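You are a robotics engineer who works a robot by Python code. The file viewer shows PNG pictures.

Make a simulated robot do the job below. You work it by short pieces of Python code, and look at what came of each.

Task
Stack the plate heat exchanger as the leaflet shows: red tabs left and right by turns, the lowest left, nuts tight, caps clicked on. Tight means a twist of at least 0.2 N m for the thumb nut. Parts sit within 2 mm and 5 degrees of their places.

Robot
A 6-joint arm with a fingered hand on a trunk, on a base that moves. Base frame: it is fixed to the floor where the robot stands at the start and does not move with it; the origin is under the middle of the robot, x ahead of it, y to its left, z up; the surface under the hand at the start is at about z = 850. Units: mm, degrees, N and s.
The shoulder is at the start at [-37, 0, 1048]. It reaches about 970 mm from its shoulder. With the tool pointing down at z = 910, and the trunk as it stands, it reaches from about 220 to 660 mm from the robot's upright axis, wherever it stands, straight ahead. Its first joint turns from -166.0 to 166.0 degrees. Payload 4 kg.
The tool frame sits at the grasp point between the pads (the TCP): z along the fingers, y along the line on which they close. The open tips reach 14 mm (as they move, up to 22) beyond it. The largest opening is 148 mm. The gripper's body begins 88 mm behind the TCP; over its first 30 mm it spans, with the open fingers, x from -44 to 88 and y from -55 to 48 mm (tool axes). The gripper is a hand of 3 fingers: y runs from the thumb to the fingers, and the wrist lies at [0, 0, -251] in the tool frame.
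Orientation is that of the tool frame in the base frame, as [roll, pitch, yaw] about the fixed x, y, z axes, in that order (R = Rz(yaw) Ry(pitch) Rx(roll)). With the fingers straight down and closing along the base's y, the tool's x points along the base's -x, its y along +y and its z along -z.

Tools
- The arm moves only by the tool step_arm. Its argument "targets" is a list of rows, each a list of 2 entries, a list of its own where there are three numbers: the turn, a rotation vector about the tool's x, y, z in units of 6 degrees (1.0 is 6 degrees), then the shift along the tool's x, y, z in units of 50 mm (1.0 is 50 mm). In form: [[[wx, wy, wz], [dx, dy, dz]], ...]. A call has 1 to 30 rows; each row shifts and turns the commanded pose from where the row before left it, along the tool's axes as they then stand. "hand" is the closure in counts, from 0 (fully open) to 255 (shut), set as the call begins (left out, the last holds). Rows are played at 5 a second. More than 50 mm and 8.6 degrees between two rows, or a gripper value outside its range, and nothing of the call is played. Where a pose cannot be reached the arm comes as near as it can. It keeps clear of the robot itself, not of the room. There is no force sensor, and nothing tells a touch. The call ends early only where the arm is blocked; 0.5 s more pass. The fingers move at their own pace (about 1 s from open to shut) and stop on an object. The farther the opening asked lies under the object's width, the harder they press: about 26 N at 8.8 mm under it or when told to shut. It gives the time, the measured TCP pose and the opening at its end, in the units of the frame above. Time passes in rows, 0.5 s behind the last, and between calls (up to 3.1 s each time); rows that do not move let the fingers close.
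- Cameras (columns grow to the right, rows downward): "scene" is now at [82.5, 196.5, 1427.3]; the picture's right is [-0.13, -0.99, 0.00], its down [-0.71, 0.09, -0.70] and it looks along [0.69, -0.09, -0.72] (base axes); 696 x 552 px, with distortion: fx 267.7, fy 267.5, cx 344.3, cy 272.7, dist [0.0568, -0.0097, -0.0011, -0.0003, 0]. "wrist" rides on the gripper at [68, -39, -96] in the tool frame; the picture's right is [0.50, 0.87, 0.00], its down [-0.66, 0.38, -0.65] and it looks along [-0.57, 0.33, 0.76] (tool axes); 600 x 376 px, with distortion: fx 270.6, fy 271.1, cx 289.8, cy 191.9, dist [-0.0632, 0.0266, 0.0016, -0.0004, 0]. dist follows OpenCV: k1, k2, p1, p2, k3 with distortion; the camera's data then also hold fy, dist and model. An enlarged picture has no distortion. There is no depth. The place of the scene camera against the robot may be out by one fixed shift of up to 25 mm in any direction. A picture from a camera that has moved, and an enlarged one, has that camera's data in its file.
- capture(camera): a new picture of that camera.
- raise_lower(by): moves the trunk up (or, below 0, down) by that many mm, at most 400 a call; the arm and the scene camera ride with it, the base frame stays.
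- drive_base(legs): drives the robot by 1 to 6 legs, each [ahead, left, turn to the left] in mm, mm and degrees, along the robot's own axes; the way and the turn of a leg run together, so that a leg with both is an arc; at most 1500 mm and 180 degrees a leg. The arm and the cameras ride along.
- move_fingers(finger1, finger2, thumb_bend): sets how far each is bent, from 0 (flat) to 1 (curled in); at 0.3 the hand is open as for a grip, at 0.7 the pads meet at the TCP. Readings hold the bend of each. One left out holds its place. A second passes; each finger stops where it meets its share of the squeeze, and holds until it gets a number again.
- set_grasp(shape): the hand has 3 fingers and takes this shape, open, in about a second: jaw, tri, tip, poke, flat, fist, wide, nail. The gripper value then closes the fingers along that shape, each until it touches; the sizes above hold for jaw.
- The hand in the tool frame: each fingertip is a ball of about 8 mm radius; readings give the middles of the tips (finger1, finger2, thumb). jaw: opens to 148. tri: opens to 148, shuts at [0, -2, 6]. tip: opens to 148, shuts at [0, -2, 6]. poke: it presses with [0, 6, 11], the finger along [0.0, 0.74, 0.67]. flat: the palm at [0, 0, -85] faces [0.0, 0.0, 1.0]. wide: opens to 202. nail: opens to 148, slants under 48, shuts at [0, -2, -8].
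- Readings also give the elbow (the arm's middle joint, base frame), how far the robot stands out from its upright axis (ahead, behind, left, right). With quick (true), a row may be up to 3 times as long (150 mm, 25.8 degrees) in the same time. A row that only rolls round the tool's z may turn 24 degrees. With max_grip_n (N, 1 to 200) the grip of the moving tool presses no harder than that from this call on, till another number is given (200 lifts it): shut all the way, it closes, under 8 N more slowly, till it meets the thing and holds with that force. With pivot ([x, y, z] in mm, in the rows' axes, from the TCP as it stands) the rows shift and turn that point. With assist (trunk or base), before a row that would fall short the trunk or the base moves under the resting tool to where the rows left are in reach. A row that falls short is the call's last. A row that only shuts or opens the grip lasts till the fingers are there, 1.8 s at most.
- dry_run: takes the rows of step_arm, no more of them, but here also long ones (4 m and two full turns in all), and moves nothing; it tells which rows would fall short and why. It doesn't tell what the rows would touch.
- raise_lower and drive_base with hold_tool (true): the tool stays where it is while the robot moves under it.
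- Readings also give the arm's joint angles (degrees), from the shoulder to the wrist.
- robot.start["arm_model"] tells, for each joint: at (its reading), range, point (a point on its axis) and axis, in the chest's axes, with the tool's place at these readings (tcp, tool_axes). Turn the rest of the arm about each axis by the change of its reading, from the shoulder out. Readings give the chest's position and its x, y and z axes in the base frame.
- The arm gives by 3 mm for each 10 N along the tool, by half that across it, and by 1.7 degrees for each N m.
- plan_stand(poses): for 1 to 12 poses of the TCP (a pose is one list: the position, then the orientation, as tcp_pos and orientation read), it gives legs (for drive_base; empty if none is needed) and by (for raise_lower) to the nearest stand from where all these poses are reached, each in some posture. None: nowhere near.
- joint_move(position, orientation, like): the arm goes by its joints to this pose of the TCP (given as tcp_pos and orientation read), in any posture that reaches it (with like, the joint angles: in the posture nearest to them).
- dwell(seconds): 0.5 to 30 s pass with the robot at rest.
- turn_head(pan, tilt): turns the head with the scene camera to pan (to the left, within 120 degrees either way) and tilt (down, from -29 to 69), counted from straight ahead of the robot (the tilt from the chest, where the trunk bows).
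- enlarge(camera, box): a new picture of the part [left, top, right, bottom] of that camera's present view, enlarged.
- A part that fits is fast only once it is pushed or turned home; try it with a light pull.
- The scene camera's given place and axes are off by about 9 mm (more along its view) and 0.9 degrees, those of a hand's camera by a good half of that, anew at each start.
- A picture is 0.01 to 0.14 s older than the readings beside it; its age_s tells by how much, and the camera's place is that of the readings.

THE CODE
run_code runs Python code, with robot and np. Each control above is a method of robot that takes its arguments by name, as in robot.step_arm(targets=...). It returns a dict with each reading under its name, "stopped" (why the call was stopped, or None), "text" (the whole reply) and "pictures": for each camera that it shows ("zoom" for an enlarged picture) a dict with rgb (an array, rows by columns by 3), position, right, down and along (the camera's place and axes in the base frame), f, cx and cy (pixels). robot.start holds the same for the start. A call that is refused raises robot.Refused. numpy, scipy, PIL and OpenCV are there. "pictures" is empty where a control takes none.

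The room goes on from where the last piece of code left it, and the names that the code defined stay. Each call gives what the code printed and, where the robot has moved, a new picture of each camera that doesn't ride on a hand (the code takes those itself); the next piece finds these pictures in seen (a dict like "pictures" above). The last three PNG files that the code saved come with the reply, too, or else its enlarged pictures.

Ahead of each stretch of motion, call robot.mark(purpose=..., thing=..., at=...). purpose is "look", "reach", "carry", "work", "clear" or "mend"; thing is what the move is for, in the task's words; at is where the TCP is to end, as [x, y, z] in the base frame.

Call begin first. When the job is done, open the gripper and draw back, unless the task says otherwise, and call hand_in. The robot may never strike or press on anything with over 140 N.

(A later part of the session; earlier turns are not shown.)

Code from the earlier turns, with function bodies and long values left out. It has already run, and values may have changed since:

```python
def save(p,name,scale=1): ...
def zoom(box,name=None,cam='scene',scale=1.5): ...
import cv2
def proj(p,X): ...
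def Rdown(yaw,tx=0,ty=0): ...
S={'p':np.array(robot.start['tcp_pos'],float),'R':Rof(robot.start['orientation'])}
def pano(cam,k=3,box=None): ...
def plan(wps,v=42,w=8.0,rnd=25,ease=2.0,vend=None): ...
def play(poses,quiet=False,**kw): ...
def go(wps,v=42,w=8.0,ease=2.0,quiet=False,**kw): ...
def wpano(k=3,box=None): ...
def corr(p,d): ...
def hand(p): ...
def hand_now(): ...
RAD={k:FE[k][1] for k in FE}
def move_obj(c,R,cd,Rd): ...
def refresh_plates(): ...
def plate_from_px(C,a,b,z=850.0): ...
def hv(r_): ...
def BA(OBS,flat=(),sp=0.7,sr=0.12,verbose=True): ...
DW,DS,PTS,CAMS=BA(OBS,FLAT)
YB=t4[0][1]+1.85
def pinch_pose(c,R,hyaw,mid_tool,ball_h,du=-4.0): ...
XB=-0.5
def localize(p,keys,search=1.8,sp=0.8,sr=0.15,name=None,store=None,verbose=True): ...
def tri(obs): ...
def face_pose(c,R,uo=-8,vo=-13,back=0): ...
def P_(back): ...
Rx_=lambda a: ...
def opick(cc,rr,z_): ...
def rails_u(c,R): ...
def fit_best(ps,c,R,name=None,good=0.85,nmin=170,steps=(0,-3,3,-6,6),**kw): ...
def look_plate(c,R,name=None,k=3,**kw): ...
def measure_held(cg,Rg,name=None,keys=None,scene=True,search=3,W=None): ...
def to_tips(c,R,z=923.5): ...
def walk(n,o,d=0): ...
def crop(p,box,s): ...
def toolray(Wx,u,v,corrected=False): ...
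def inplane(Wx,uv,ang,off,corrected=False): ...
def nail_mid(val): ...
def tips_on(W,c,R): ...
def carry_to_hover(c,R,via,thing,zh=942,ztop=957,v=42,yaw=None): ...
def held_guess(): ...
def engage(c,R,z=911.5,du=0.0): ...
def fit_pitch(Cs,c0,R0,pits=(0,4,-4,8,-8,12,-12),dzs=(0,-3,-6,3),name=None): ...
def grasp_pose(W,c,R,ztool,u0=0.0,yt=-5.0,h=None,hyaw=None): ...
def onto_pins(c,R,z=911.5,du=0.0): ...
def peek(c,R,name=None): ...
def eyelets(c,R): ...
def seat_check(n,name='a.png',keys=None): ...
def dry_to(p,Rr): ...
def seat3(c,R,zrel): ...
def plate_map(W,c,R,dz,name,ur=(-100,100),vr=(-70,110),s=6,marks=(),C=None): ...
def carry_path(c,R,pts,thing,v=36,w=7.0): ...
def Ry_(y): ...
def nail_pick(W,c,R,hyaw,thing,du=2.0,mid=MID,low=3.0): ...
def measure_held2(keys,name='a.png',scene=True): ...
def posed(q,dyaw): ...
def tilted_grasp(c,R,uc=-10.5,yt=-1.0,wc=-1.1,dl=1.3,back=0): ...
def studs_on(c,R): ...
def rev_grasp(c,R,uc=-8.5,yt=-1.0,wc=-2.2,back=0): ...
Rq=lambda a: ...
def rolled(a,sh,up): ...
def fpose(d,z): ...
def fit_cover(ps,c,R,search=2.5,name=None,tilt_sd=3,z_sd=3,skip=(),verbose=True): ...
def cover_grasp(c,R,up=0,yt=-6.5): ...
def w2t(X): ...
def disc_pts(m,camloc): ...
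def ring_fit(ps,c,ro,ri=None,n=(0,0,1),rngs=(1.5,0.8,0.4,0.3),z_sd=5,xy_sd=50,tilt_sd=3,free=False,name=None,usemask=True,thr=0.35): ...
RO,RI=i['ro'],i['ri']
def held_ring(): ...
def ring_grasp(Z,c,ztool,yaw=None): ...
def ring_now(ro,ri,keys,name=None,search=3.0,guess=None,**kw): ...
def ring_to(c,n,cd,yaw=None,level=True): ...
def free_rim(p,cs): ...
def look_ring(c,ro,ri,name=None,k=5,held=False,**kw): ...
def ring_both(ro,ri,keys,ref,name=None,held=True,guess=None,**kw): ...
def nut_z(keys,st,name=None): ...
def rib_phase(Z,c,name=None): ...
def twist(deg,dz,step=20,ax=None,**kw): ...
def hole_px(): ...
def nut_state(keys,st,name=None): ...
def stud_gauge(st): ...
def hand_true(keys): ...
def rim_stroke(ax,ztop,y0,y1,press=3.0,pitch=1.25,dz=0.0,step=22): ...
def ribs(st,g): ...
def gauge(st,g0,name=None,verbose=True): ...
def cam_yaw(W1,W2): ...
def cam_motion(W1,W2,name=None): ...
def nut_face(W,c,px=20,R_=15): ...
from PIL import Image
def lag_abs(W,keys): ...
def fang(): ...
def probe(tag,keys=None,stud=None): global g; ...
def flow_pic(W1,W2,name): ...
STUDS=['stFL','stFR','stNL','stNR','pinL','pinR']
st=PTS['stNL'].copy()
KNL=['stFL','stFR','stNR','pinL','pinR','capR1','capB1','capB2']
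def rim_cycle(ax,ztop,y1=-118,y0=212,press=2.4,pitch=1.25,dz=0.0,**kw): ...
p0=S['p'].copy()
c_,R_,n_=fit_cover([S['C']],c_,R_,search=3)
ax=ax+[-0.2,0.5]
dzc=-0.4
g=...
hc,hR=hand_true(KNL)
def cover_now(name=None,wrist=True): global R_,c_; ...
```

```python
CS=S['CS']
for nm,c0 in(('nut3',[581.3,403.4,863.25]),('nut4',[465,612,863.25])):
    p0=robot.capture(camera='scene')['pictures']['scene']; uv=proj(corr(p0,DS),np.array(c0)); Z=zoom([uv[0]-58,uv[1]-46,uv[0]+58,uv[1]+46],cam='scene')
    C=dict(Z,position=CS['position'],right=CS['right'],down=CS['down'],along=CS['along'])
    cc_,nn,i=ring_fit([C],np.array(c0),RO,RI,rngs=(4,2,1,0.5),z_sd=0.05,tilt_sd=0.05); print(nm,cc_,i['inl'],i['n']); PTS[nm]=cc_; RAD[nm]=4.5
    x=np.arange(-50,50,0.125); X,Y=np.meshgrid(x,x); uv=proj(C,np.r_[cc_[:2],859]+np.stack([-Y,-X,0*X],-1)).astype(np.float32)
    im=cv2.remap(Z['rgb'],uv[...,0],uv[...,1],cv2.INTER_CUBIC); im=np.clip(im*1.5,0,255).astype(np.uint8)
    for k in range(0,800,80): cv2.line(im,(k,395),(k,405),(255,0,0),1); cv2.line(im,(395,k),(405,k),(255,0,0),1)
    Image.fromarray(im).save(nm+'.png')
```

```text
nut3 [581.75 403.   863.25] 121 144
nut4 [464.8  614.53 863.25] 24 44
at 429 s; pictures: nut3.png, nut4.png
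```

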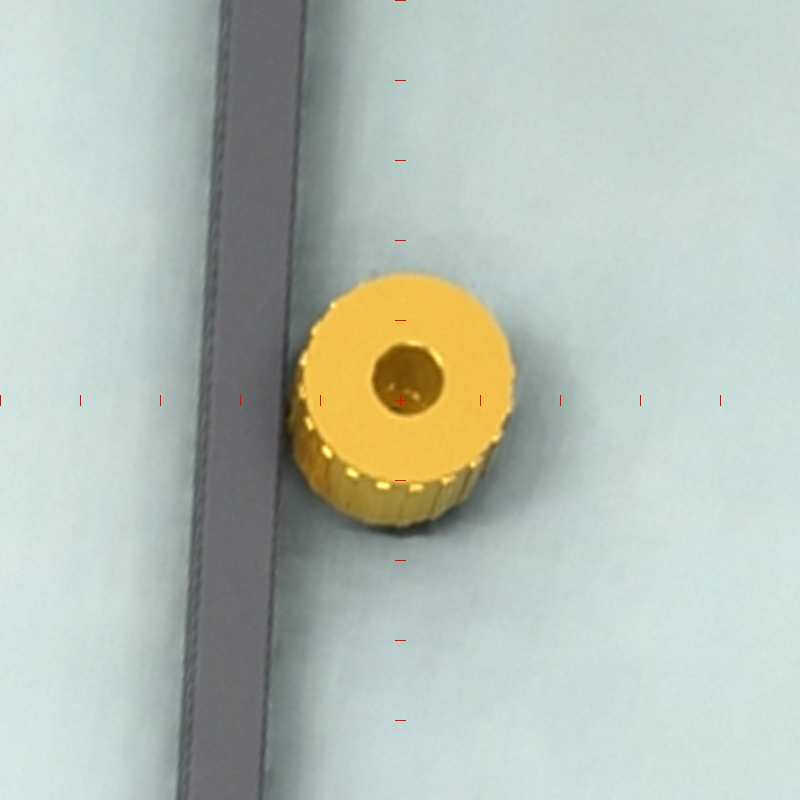

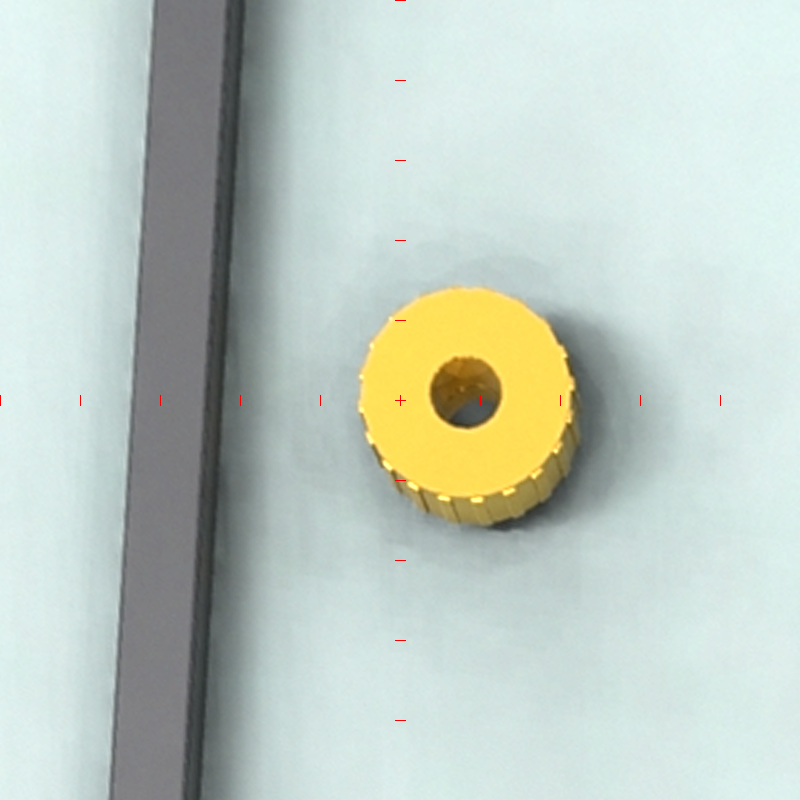

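```python
GN={'stFR':-3.2,'stNL':g}; AX={'stFR':np.array([441.2,85.2]),'stNL':ax.copy()}
PTS['nut4']=np.array([465.0-0.4,614.53-7.6,863.25])
c3=PTS['nut3'].copy(); away=np.array([np.cos(np.radians(-93)),np.sin(np.radians(-93)),0])
hov=c3+4.5*away+[0,0,30]
robot.mark(purpose='clear',thing='second thumb nut',at=[*map(float,ax),962.])
robot.mark(purpose='reach',thing='third thumb nut',at=[*map(float,hov)])
p0=S['p'].copy()
wps=[(p0+[0,0,22],Rdown(-112),14),([420,205,972],Rdown(-30)),([540,350,940],Rdown(120)),(hov,Rdown(177))]
ps=plan(wps,v=36,w=22); print(len(ps))
play(ps,hand=hv(23),max_grip_n=200,quick=True)
Z,c,n,t=look_ring(c3,RO,RI,name='ring.png',tilt_sd=0.1); W=wpano(3); save(W,'w_now.png',0.6)
```

```text
17
time_s: 432.5 | tcp_pos: [586.0, 396.3, 889.4] | orientation: [-179.9, 0.3, 177.0] | gripper_width: 31.5 | bend: [0.62, 0.62, 0.61] | fingertips: [[20.2, 11.8, 5.9], [-19.6, 12.3, 6.4], [0.2, -24.1, 5.9]] | joint angles: [-9.2, 15.4, 0.0, 111.9, -2.6, 42.4, -76.2] | robot x, y, heading: [170.1, 329.8, -0.1] | stopped: None
   err [ 4.48 -2.2  -3.85] [ 0.1 -0.3  0. ]
  ring [581.48 403.25 864.06] tilt [ 0.01 -0.02] 96 118 in tool [ 3.82  6.6  26.28] [ 0.19 -0.02] radii [23.39 23.14 24.1 ] z [5.9 6.4 5.9]
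at 432 s; pictures: scene, ring.png, w_now.png
```

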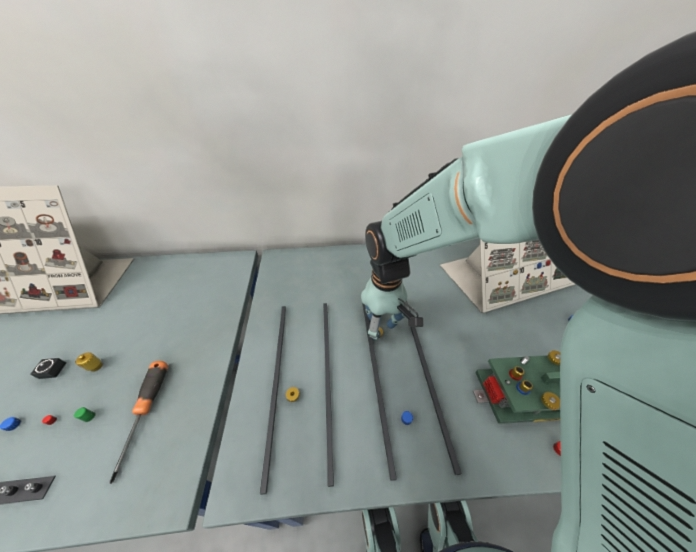

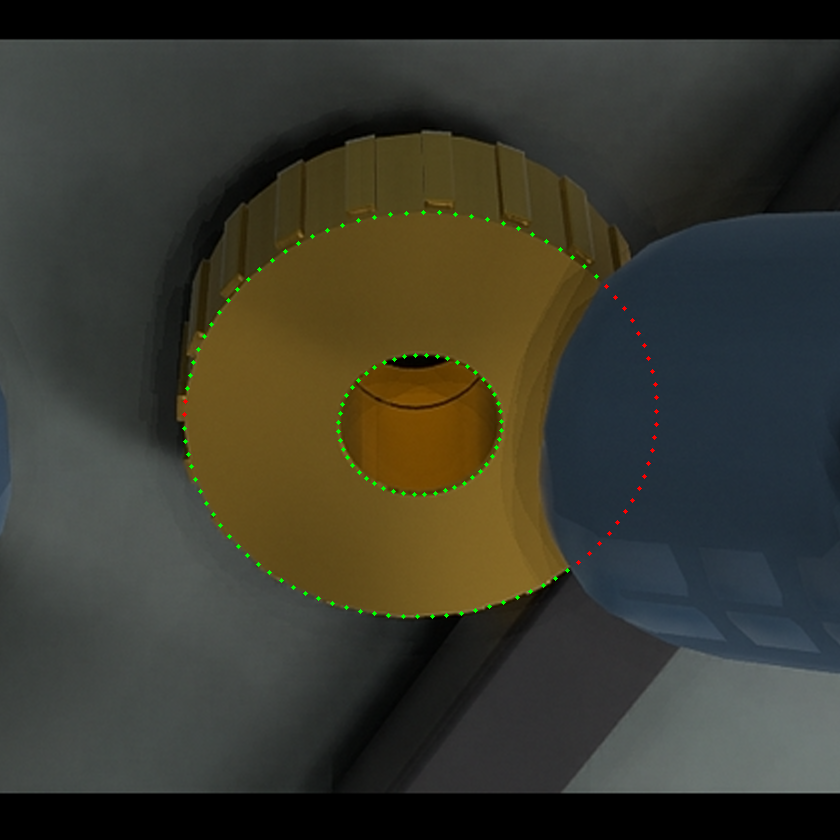

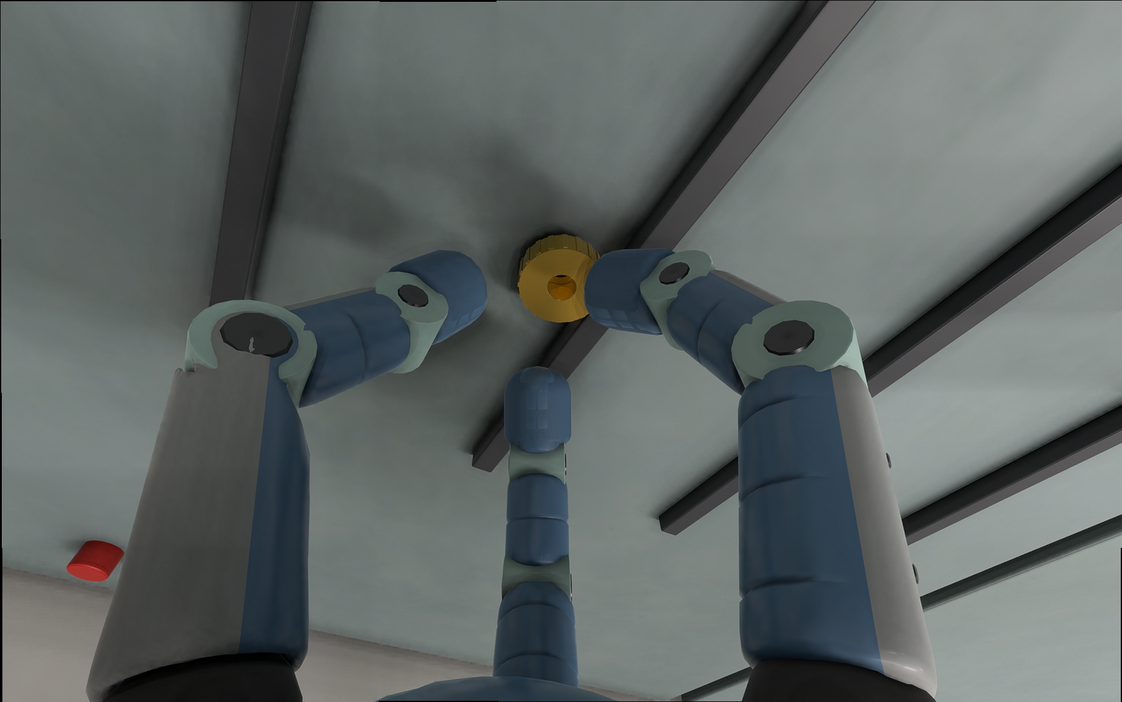

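```python
h=hand_now(); print(h[0]-S['p'], S['r']['chest position'])
Z,c,n,t=look_ring(c,RO,RI,tilt_sd=0.1)
pg,Rd=ring_grasp(Z,c+4.5*away,3.6); print(pg)
robot.mark(purpose='reach',thing='third thumb nut',at=[*map(float,c+4.5*away+[0,0,3.6])])
go([(pg+[0,0,11],Rd)],v=12,ease=1.2)
Z,c,n,t=look_ring(c,RO,RI,tilt_sd=0.1,name='ring.png')
```

```text
[ 3.36 -2.05 -2.9 ] [101.9, 329.2, 1054.1]
  ring [581.49 403.27 863.99] tilt [ 0.01 -0.03] 88 118 in tool [ 3.81  6.62 26.35] [ 0.19 -0.02] radii [23.39 23.14 24.1 ] z [5.9 6.4 5.9]
[577.38 400.53 870.5 ]
time_s: 433.4 | tcp_pos: [580.5, 399.8, 878.3] | orientation: [-180.0, 0.2, 176.8] | gripper_width: 31.5 | bend: [0.62, 0.62, 0.61] | fingertips: [[20.2, 11.8, 5.9], [-19.6, 12.3, 6.4], [0.2, -24.1, 5.9]] | joint angles: [-9.6, 16.0, 0.0, 113.2, -2.8, 40.5, -75.5] | robot x, y, heading: [170.1, 329.8, -0.1] | stopped: None
   err [ 3.12 -0.73 -3.2 ] [ 0.  -0.2  0.2]
  ring [581.91 404.19 863.02] tilt [-0.03  0.02] 98 131 in tool [-0.79  4.75 15.85] [0.24 0.05] radii [23.39 23.14 24.1 ] z [5.9 6.4 5.9]
at 433 s; pictures: scene, ring.png
```

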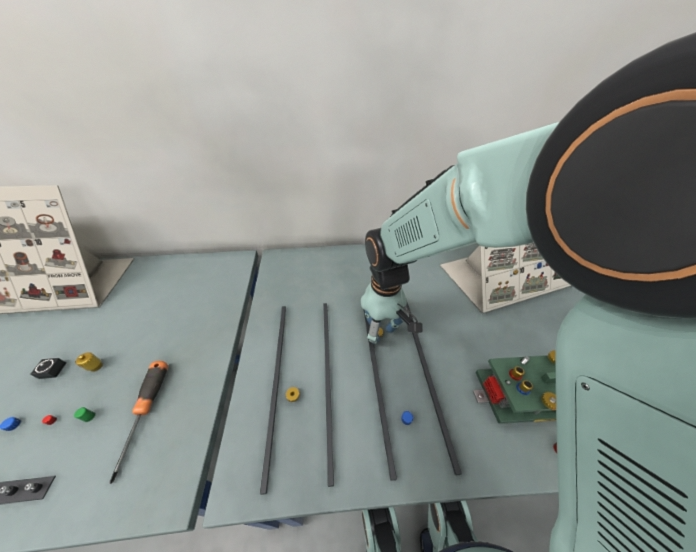

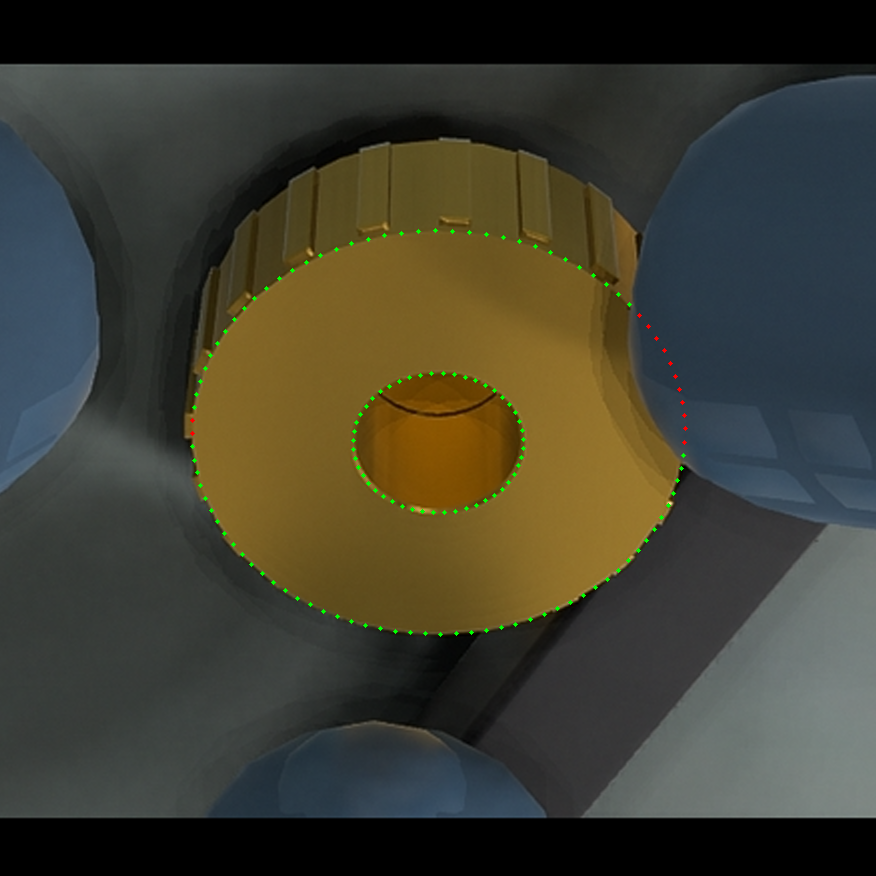

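```python
pg=S['p']+[0,0,-12.4]; Rd=S['R']
go([(pg,Rd)],v=7,ease=1.2,quiet=True)
Z,c,n,t=look_ring(c,RO,RI,tilt_sd=0.5)
dzz=float(np.clip(t[2]-2.6,-0.5,1.2))
play([(pg+[0,0,-dzz],Rd)]*4,hand=255,max_grip_n=15)
Z,c,n,t=look_ring(c,RO,RI,held=True,name='ring.png')
```

```text
ring [581.8  403.34 863.94] tilt [-0.22  0.15] 97 134 in tool [-1.72  5.13  4.17] [ 0.13 -0.11] radii [22.92 22.64 24.1 ] z [4.7 5.9 5.9]
time_s: 435.8 | tcp_pos: [581.1, 400.7, 865.1] | orientation: [-180.0, 0.3, 176.8] | gripper_width: 21.0 | bend: [0.65, 0.64, 0.65] | fingertips: [[15.5, 7.9, 5.4], [-16.6, 9.3, 4.9], [-0.3, -15.1, 4.8]] | joint angles: [-9.6, 17.3, 0.0, 113.8, -2.8, 38.5, -75.4] | robot x, y, heading: [170.1, 329.8, -0.1] | stopped: None
   err [ 3.72  0.17 -2.8 ] [ 0.  -0.3  0.2]
  ring [583.14 403.95 862.19] tilt [0.36 0.67] 59 85 in tool [-2.61  4.47  3.67] [ 0.59 -0.74] radii [17.4  19.03 15.1 ] z [5.4 4.9 4.8]
at 436 s; pictures: scene, ring.png
```

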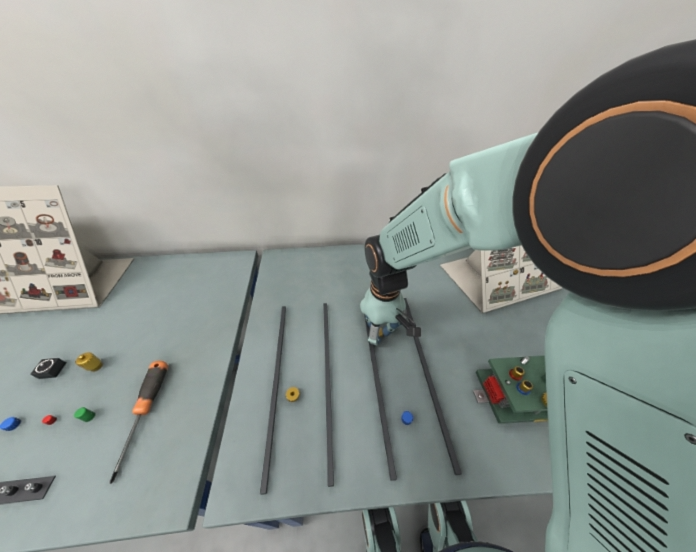

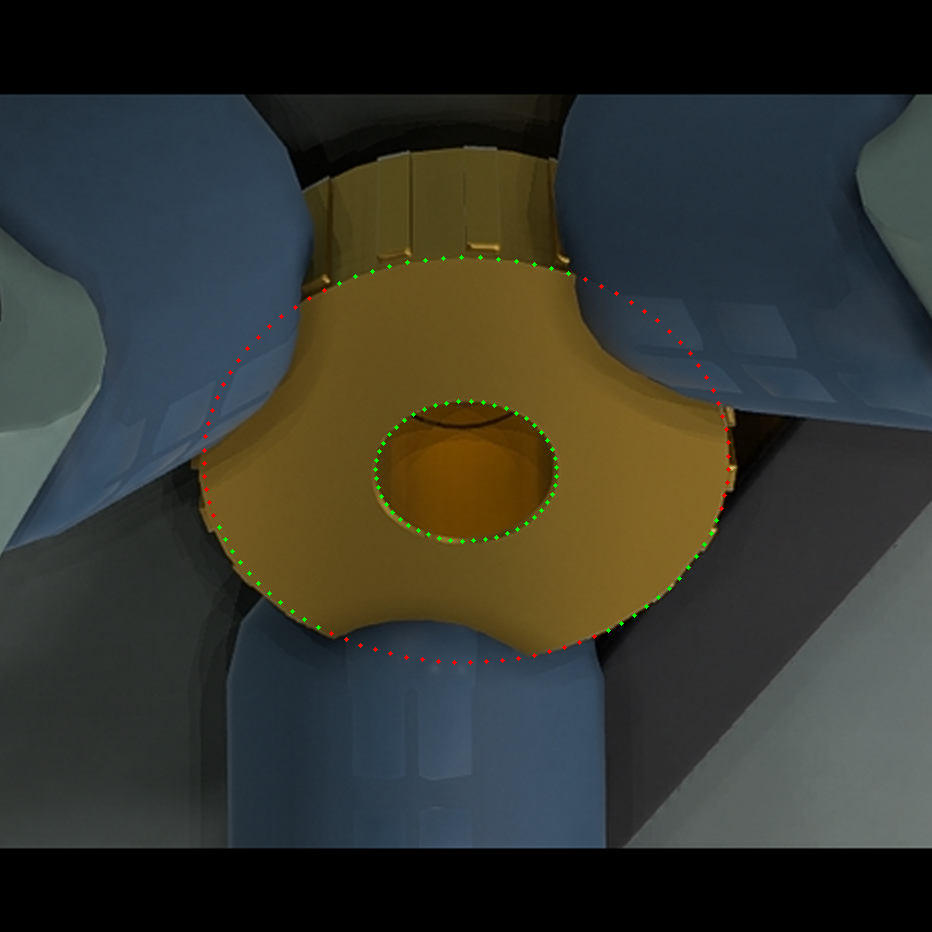

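```python
PTS.pop('nut3',None); st=PTS['stFL'].copy(); KFL=['stFR','stNL','stNR','pinL','pinR','capR1','capB1','capB2','nut4']
robot.mark(purpose='carry',thing='third thumb nut',at=[*map(float,st+[0,0,21])])
go([(S['p']+[0,-1.5,20],S['R'])],v=8,ease=1.2,quiet=True)
Z,c,n,t=look_ring(held_ring(),RO,RI,held=True,name='ring.png')
```

```text
ring [583.68 403.57 881.3 ] tilt [0.42 0.76] 53 83 in tool [-3.19  4.8   4.46] [ 0.74 -0.8 ] radii [16.19 19.03 15.1 ] z [4.8 4.9 4.8]
at 437 s; pictures: scene, ring.png
```

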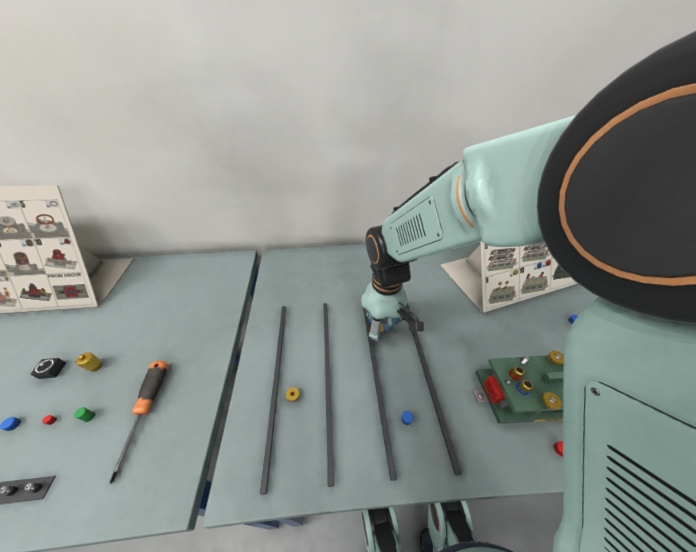

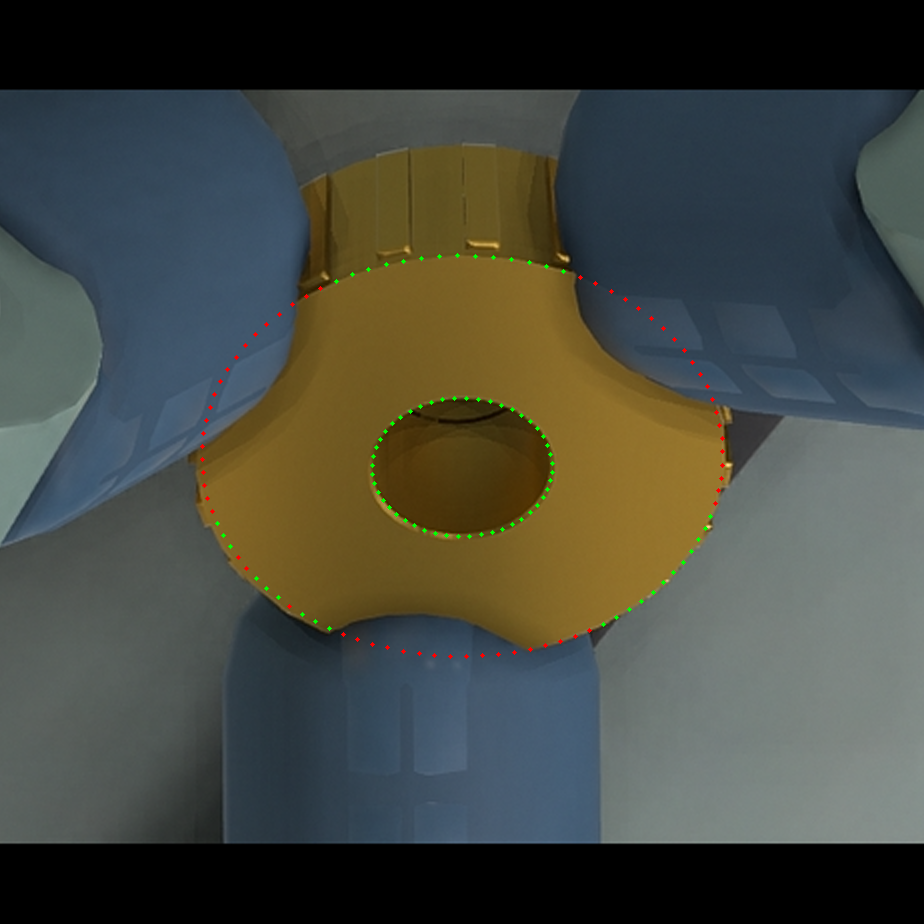

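```python
Rd=Rdown(205); tt=np.array([-2.3,4.3,3.3]); pd_=st+[0,0,19]-Rd@tt-[2.3,-1,0]
go([([545,335,935],Rdown(184)),([470,185,968],Rdown(201)),(pd_,Rd,18)],v=36,w=8)
c,n=ring_both(RO,RI,KFL,st,name='ring.png'); save(S['W'],'w_now.png',0.6)
```

```text
time_s: 440.1 | tcp_pos: [445.4, 140.4, 950.8] | orientation: [-179.7, 0.1, -155.2] | gripper_width: 19.8 | bend: [0.65, 0.64, 0.65] | fingertips: [[16.0, 9.1, 4.9], [-17.2, 8.5, 5.2], [-0.3, -14.4, 4.5]] | joint angles: [33.7, -0.8, 0.0, 126.0, 7.8, 46.2, -153.7] | robot x, y, heading: [170.1, 329.8, -0.1] | stopped: None
   err [ 0.86  0.09 -1.03] [ 0.3 -0.1  0.2]
  ring [446.67 146.38 945.08] tilt [0.14 1.12] 58 84 in tool [-3.24  5.05  4.39] [ 0.74 -0.7 ] radii [18.41 19.19 14.4 ] z [4.9 5.2 4.5]
  loc [-0.98 -1.57 -1.76 -0.51 -0.36  0.18] {'stFR': 0.5, 'stNL': 0.8, 'pinL': 25.2, 'capB2': 0.9}
  true [447.32 144.18 946.17] tilt [-0.28  0.8 ]
  wrist [ 0.22 -0.01 16.65]  both [-0.48 -0.92 18.02] tilt [0.47 2.  ] 124 170
at 440 s; pictures: scene, ring.png, w_now.png
```

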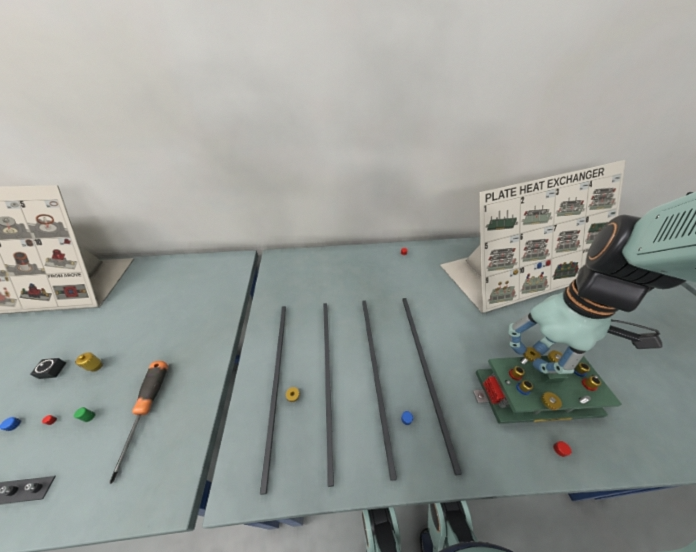

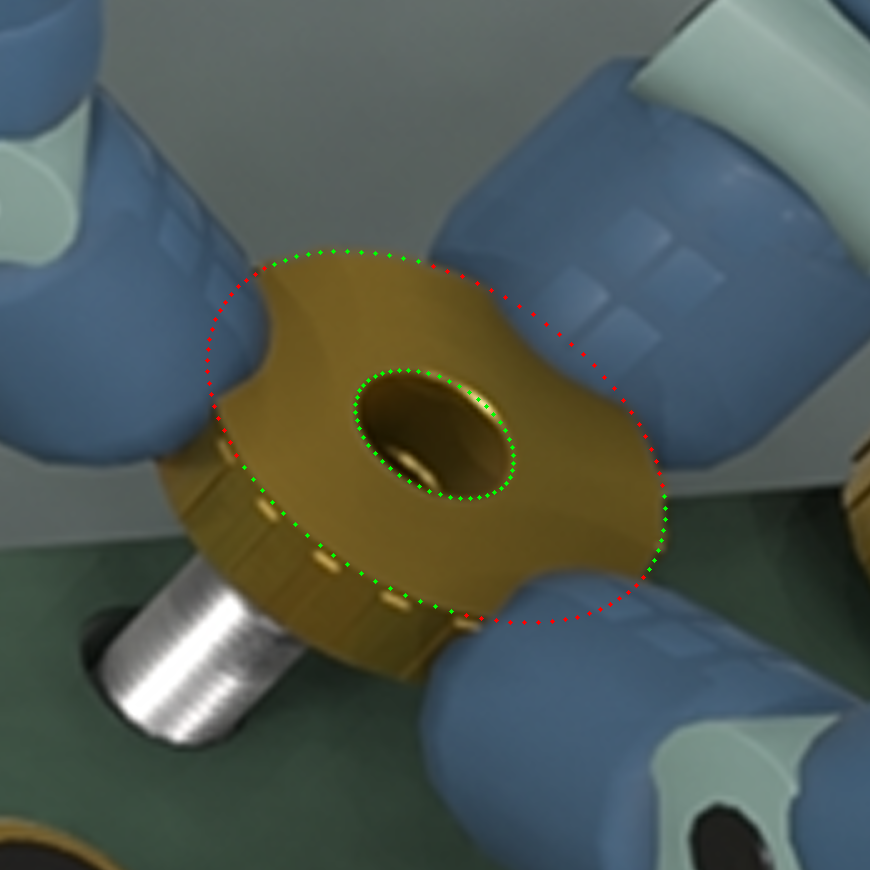

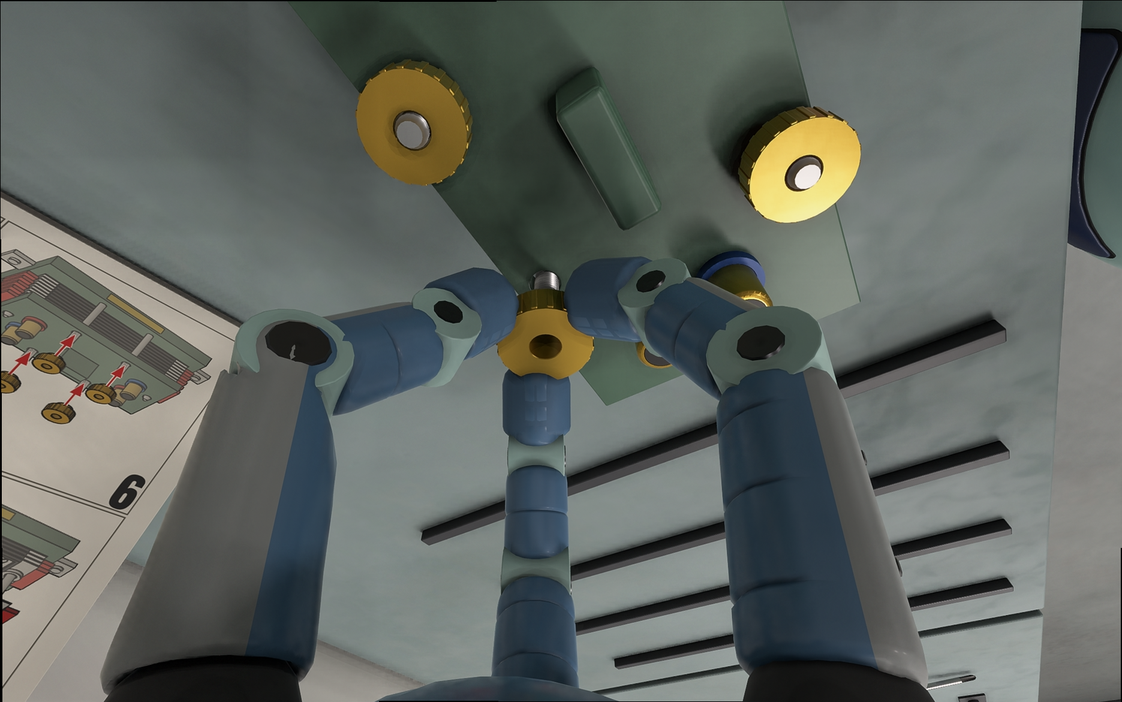

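```python
KFL=['stFR','stNL','stNR','pinL','pinR','capR1','capB1']
c,n=ring_both(RO,RI,KFL,st)
Sp=pano('scene',6,[460,320,640,440]); CS=localize(corr(Sp,DS),KFL,search=3.5,sp=2,sr=0.2)
def draw_stud(C,st,name,cs=(),half=110,k=3):
    u,v=proj(C,st); x0,y0=int(u-half),int(v-half); im=cv2.resize(C['rgb'][y0:y0+2*half,x0:x0+2*half],None,fx=k,fy=k,interpolation=cv2.INTER_CUBIC); im=np.ascontiguousarray(im)
    a=np.linspace(0,2*np.pi,48); ring=np.c_[np.cos(a),np.sin(a),0*a]
    for cc_,r_,col in [(st+[0,0,-z],4,(0,255,0)) for z in(1,9,16.7)]+[(q,r_,(255,0,255)) for q,r_ in cs]:
        for p in proj(C,cc_+r_*ring): cv2.circle(im,tuple(int(round((q+0.5)*k-0.5)) for q in p-[x0,y0]),1,col,-1)
    return im
Image.fromarray(np.hstack([draw_stud(S['C'],st,'',[(c,13),(c,4.5)]),draw_stud(CS,st,'',[(c,13),(c,4.5)])])).save('a.png')
```

```text
ring [446.63 146.36 945.15] tilt [0.09 1.05] 59 84 in tool [-3.19  5.04  4.32] [ 0.66 -0.66] radii [18.41 19.19 14.4 ] z [4.9 5.2 4.5]
  loc [-2.52 -1.88 -1.7  -0.65  0.29  0.27] {'stFR': 0.8, 'stNL': 1.4, 'pinL': 2.1}
  true [447.3  144.2  946.22] tilt [0.04 0.3 ]
  wrist [ 0.2   0.02 16.69]  both [-0.46 -0.91 18.03] tilt [0.59 1.61] 125 169
  loc [ 1.42  0.44  0.27  0.04 -0.03  0.07] {'stFR': 0.1, 'stNL': 0.4, 'stNR': 0.2, 'pinL': 0.5, 'pinR': 0.3}
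at 440 s; pictures: a.png
```

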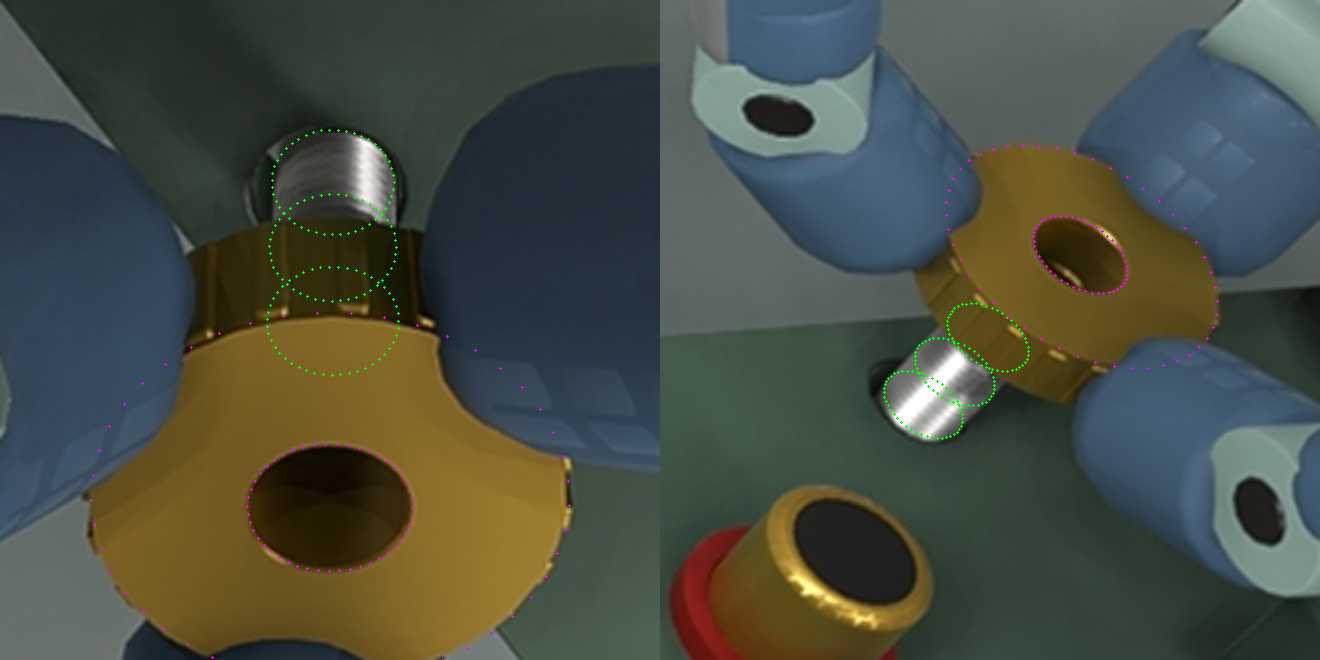

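```python
cw=st+[-0.3,-0.6,17.6]
p1,Rd=ring_to(cw,n,st+[0,0,14.4],level=False)
robot.mark(purpose='carry',thing='third thumb nut',at=[*map(float,p1-[0,0,13.4])])
play([(p1,Rd),(p1-[0,0,3],Rd),(p1-[0,0,7],Rd),(p1-[0,0,11],Rd),(p1-[0,0,13.4],Rd)])
Z,c,n,t=look_ring(held_ring(),RO,RI,held=True); save(Z,'a.png',1.3)
```

```text
time_s: 441.5 | tcp_pos: [446.9, 141.3, 933.6] | orientation: [-179.7, 0.1, -155.2] | gripper_width: 20.0 | bend: [0.65, 0.64, 0.65] | fingertips: [[15.8, 9.8, 5.7], [-17.0, 9.1, 4.7], [-0.3, -15.1, 5.1]] | joint angles: [33.2, 0.9, 0.0, 127.2, 8.1, 43.2, -153.6] | robot x, y, heading: [170.1, 329.8, -0.1] | stopped: None
   err [ 2.06  0.39 -1.63] [ 0.3 -0.1  0.2]
  ring [447.41 146.3  930.93] tilt [-0.29 -0.2 ] 64 87 in tool [-2.39  4.27  3.11] [-0.25  0.41] radii [18.59 19.28 15.1 ] z [5.7 4.7 5.1]
at 441 s; pictures: scene, a.png
```

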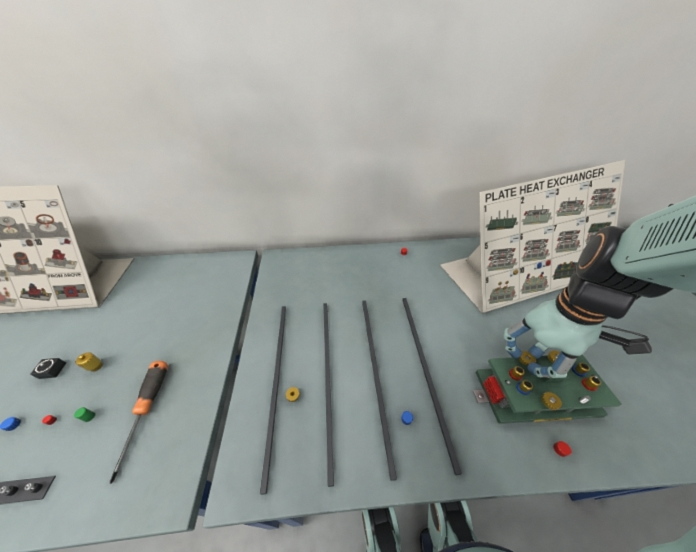

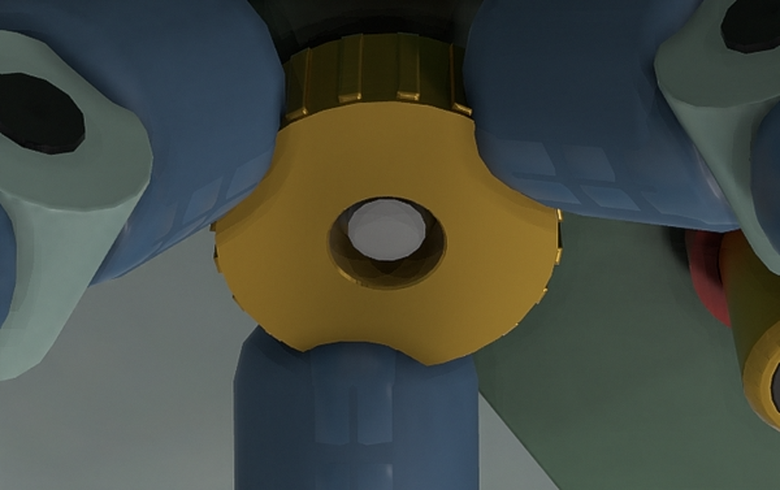

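```python
g=gauge(st,1.5); p0=S['p'].copy(); R0=S['R']
ax=(p0+R0@(np.array([-2.0,4.0,0])-[XB,YB,0]))[:2]; print(ax-st[:2]); dzc=-1.0
robot.mark(purpose='work',thing='third thumb nut',at=[*map(float,ax),940.])
play([(p0,R0),(np.r_[(ax+p0[:2])/2,p0[2]+6],Rdown(207)),(np.r_[ax,st[2]+g+18.5],Rdown(220))],hand=hv(24.5),max_grip_n=200,quick=True,quiet=True); S['yaw']=220
g=gauge(st,g); hc,hR=hand_true(KFL); print('hand',hc-st,'cmd',S['p']-st)
```

```text
gauge 1.66 (43/60, stud 1.6) stud in tool [-1.7  3.8  4.5] yaw cmd -155.0 cam -155.23 ribs in hand 12.0 in room 11.6 tips [[15.8, 9.8, 5.7], [-17.0, 9.1, 4.7], [-0.3, -15.1, 5.1]]
[-2.46  0.69]
  gauge 1.62 (36/60, stud 1.8) stud in tool [-1.4  0.6 18.6] yaw cmd -140.0 cam -140.16 ribs in hand 17.2 in room 11.9 tips [[20.5, 12.7, 6.2], [-22.6, 12.4, 6.2], [-0.2, -24.4, 4.9]]
  loc [-2.1   0.    0.45  0.    0.    0.01] {'stFR': 0.3, 'stNL': 0.5, 'pinL': 0.7, 'capR1': 0.4}
hand [-0.58 -0.88 18.26] cmd [-2.46  0.69 20.16]
at 443 s; pictures: scene, 4669_zoom.png, 4670_zoom.png, 4671_zoom.png
```

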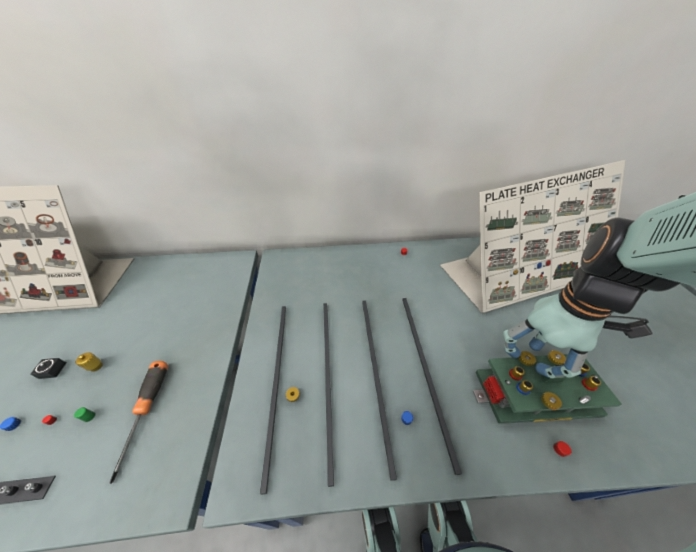

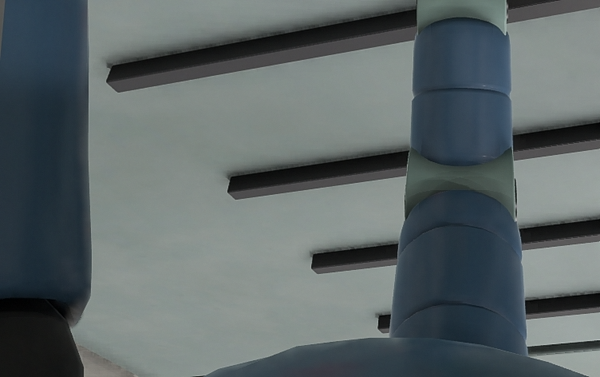

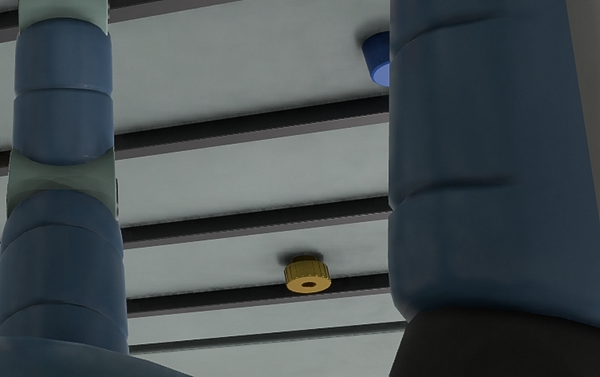

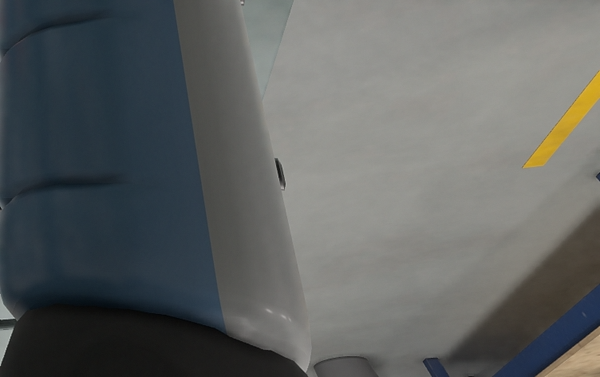

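```python
ax=ax+[0.5,0.8]; dzc=-1.6
for k in range(3):
    rim_cycle(ax,st[2]+g,y0=220,y1=-110,dz=dzc,press=2.6,**(dict(hand=hv(15)) if k==0 else {})); g0=g; g=gauge(st,g-1.0,'a.png')
    if g0-g<0.5: break
hc,hR=hand_true(KFL); print('hand',hc-st,'cmd',S['p']-st)
```

```text
t 446.7 err [-0.8  0.   0.3] j7 162.5 None
  gauge 0.79 (41/48, stud 1.7) stud in tool [-0.1 -0.2 13. ] yaw cmd -110.0 cam -110.54 ribs in hand 6.5 in room 13.6 tips [[12.4, 6.5, 5.5], [-11.4, 7.0, 3.1], [0.0, -12.7, 3.8]]
  t 452.9 err [2.5 0.  0.6] j7 161.4 None
  gauge -0.59 (51/60, stud 1.7) stud in tool [-0.8  1.2 14. ] yaw cmd -110.0 cam -109.91 ribs in hand 11.7 in room 1.3 tips [[12.9, 7.7, 5.6], [-12.9, 7.3, 6.0], [-0.2, -14.4, 6.3]]
  t 459.1 err [-0.  -1.5  0.4] j7 161.3 None
  gauge -1.74 (38/58, stud 1.6) stud in tool [-1.2  0.9 13. ] yaw cmd -110.0 cam -109.90 ribs in hand 3.7 in room 10.9 tips [[13.7, 8.2, 6.4], [-14.1, 6.3, 5.7], [-0.2, -14.4, 6.3]]
  loc [-1.05 -2.3  -0.43  0.23  0.25 -0.2 ] {'stFR': 0.1, 'stNL': 27.0, 'stNR': 0.1, 'pinL': 13.7, 'capR1': 0.3}
hand [ 0.27 -0.29 11.47] cmd [-1.96  1.49 11.06]
at 459 s; pictures: scene, a.png
```

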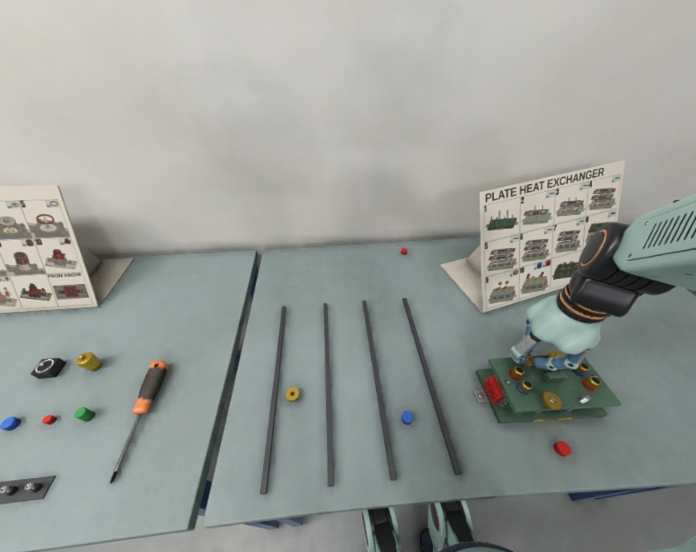

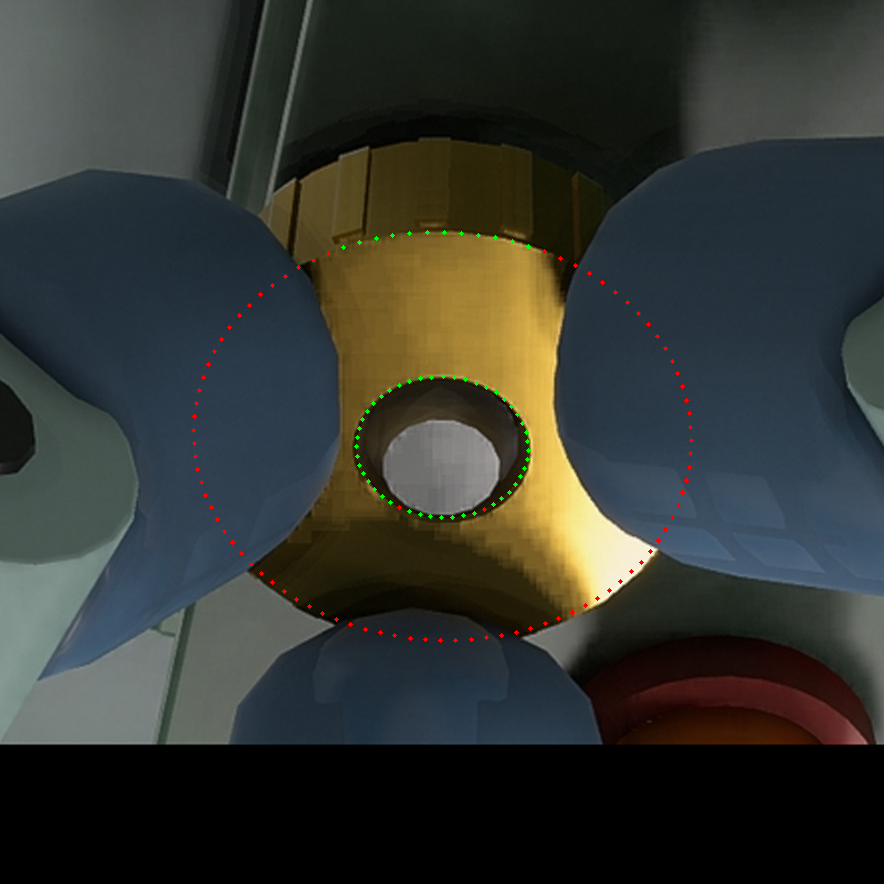

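```python
rim_cycle(ax,st[2]+g,y0=220,y1=-110,dz=dzc,press=2.8); g=gauge(st,g-1.0,'a.png')
GN['stFL']=g; AX['stFL']=ax.copy()
hc,hR=hand_true(KFL); print('hand',hc-st,'cmd',S['p']-st); cover_now('sc.png')
```

```text
t 465.4 err [ 0.2 -0.6  1.7] j7 161.6 None
  gauge -2.47 (43/56, stud 1.4) stud in tool [ 0.5 -0.2  9.5] yaw cmd -110.0 cam -109.87 ribs in hand 7.0 in room 14.5 tips [[13.5, 7.4, 6.3], [-13.2, 8.7, 6.0], [-0.2, -14.4, 6.3]]
  loc [-1.37  0.14 -1.49  0.17  0.26 -0.1 ] {'stFR': 0.6, 'stNL': 1.5, 'stNR': 0.8, 'pinL': 0.2, 'capR1': 0.8}
hand [ 0.35 -0.09 10.48] cmd [-1.96  1.49  9.71]
  loc [ 0.98  0.13  0.35  0.01 -0.02  0.07] {'stFL': 0.3, 'stFR': 0.1, 'stNL': 0.3, 'stNR': 0.1, 'pinL': 0.7, 'pinR': 13.3}
  cover [408.26 116.68 912.4 ] [ 0.54 -0.06 86.62] {'nLF0': 0.8, 'nLN0': 0.7, 'nRF0': 0.1, 'nRN0': 0.1, 'hFR1': 21.8, 'nLF1': 0.4, 'nLN1': 0.6}
at 465 s; pictures: scene, a.png, sc.png
```

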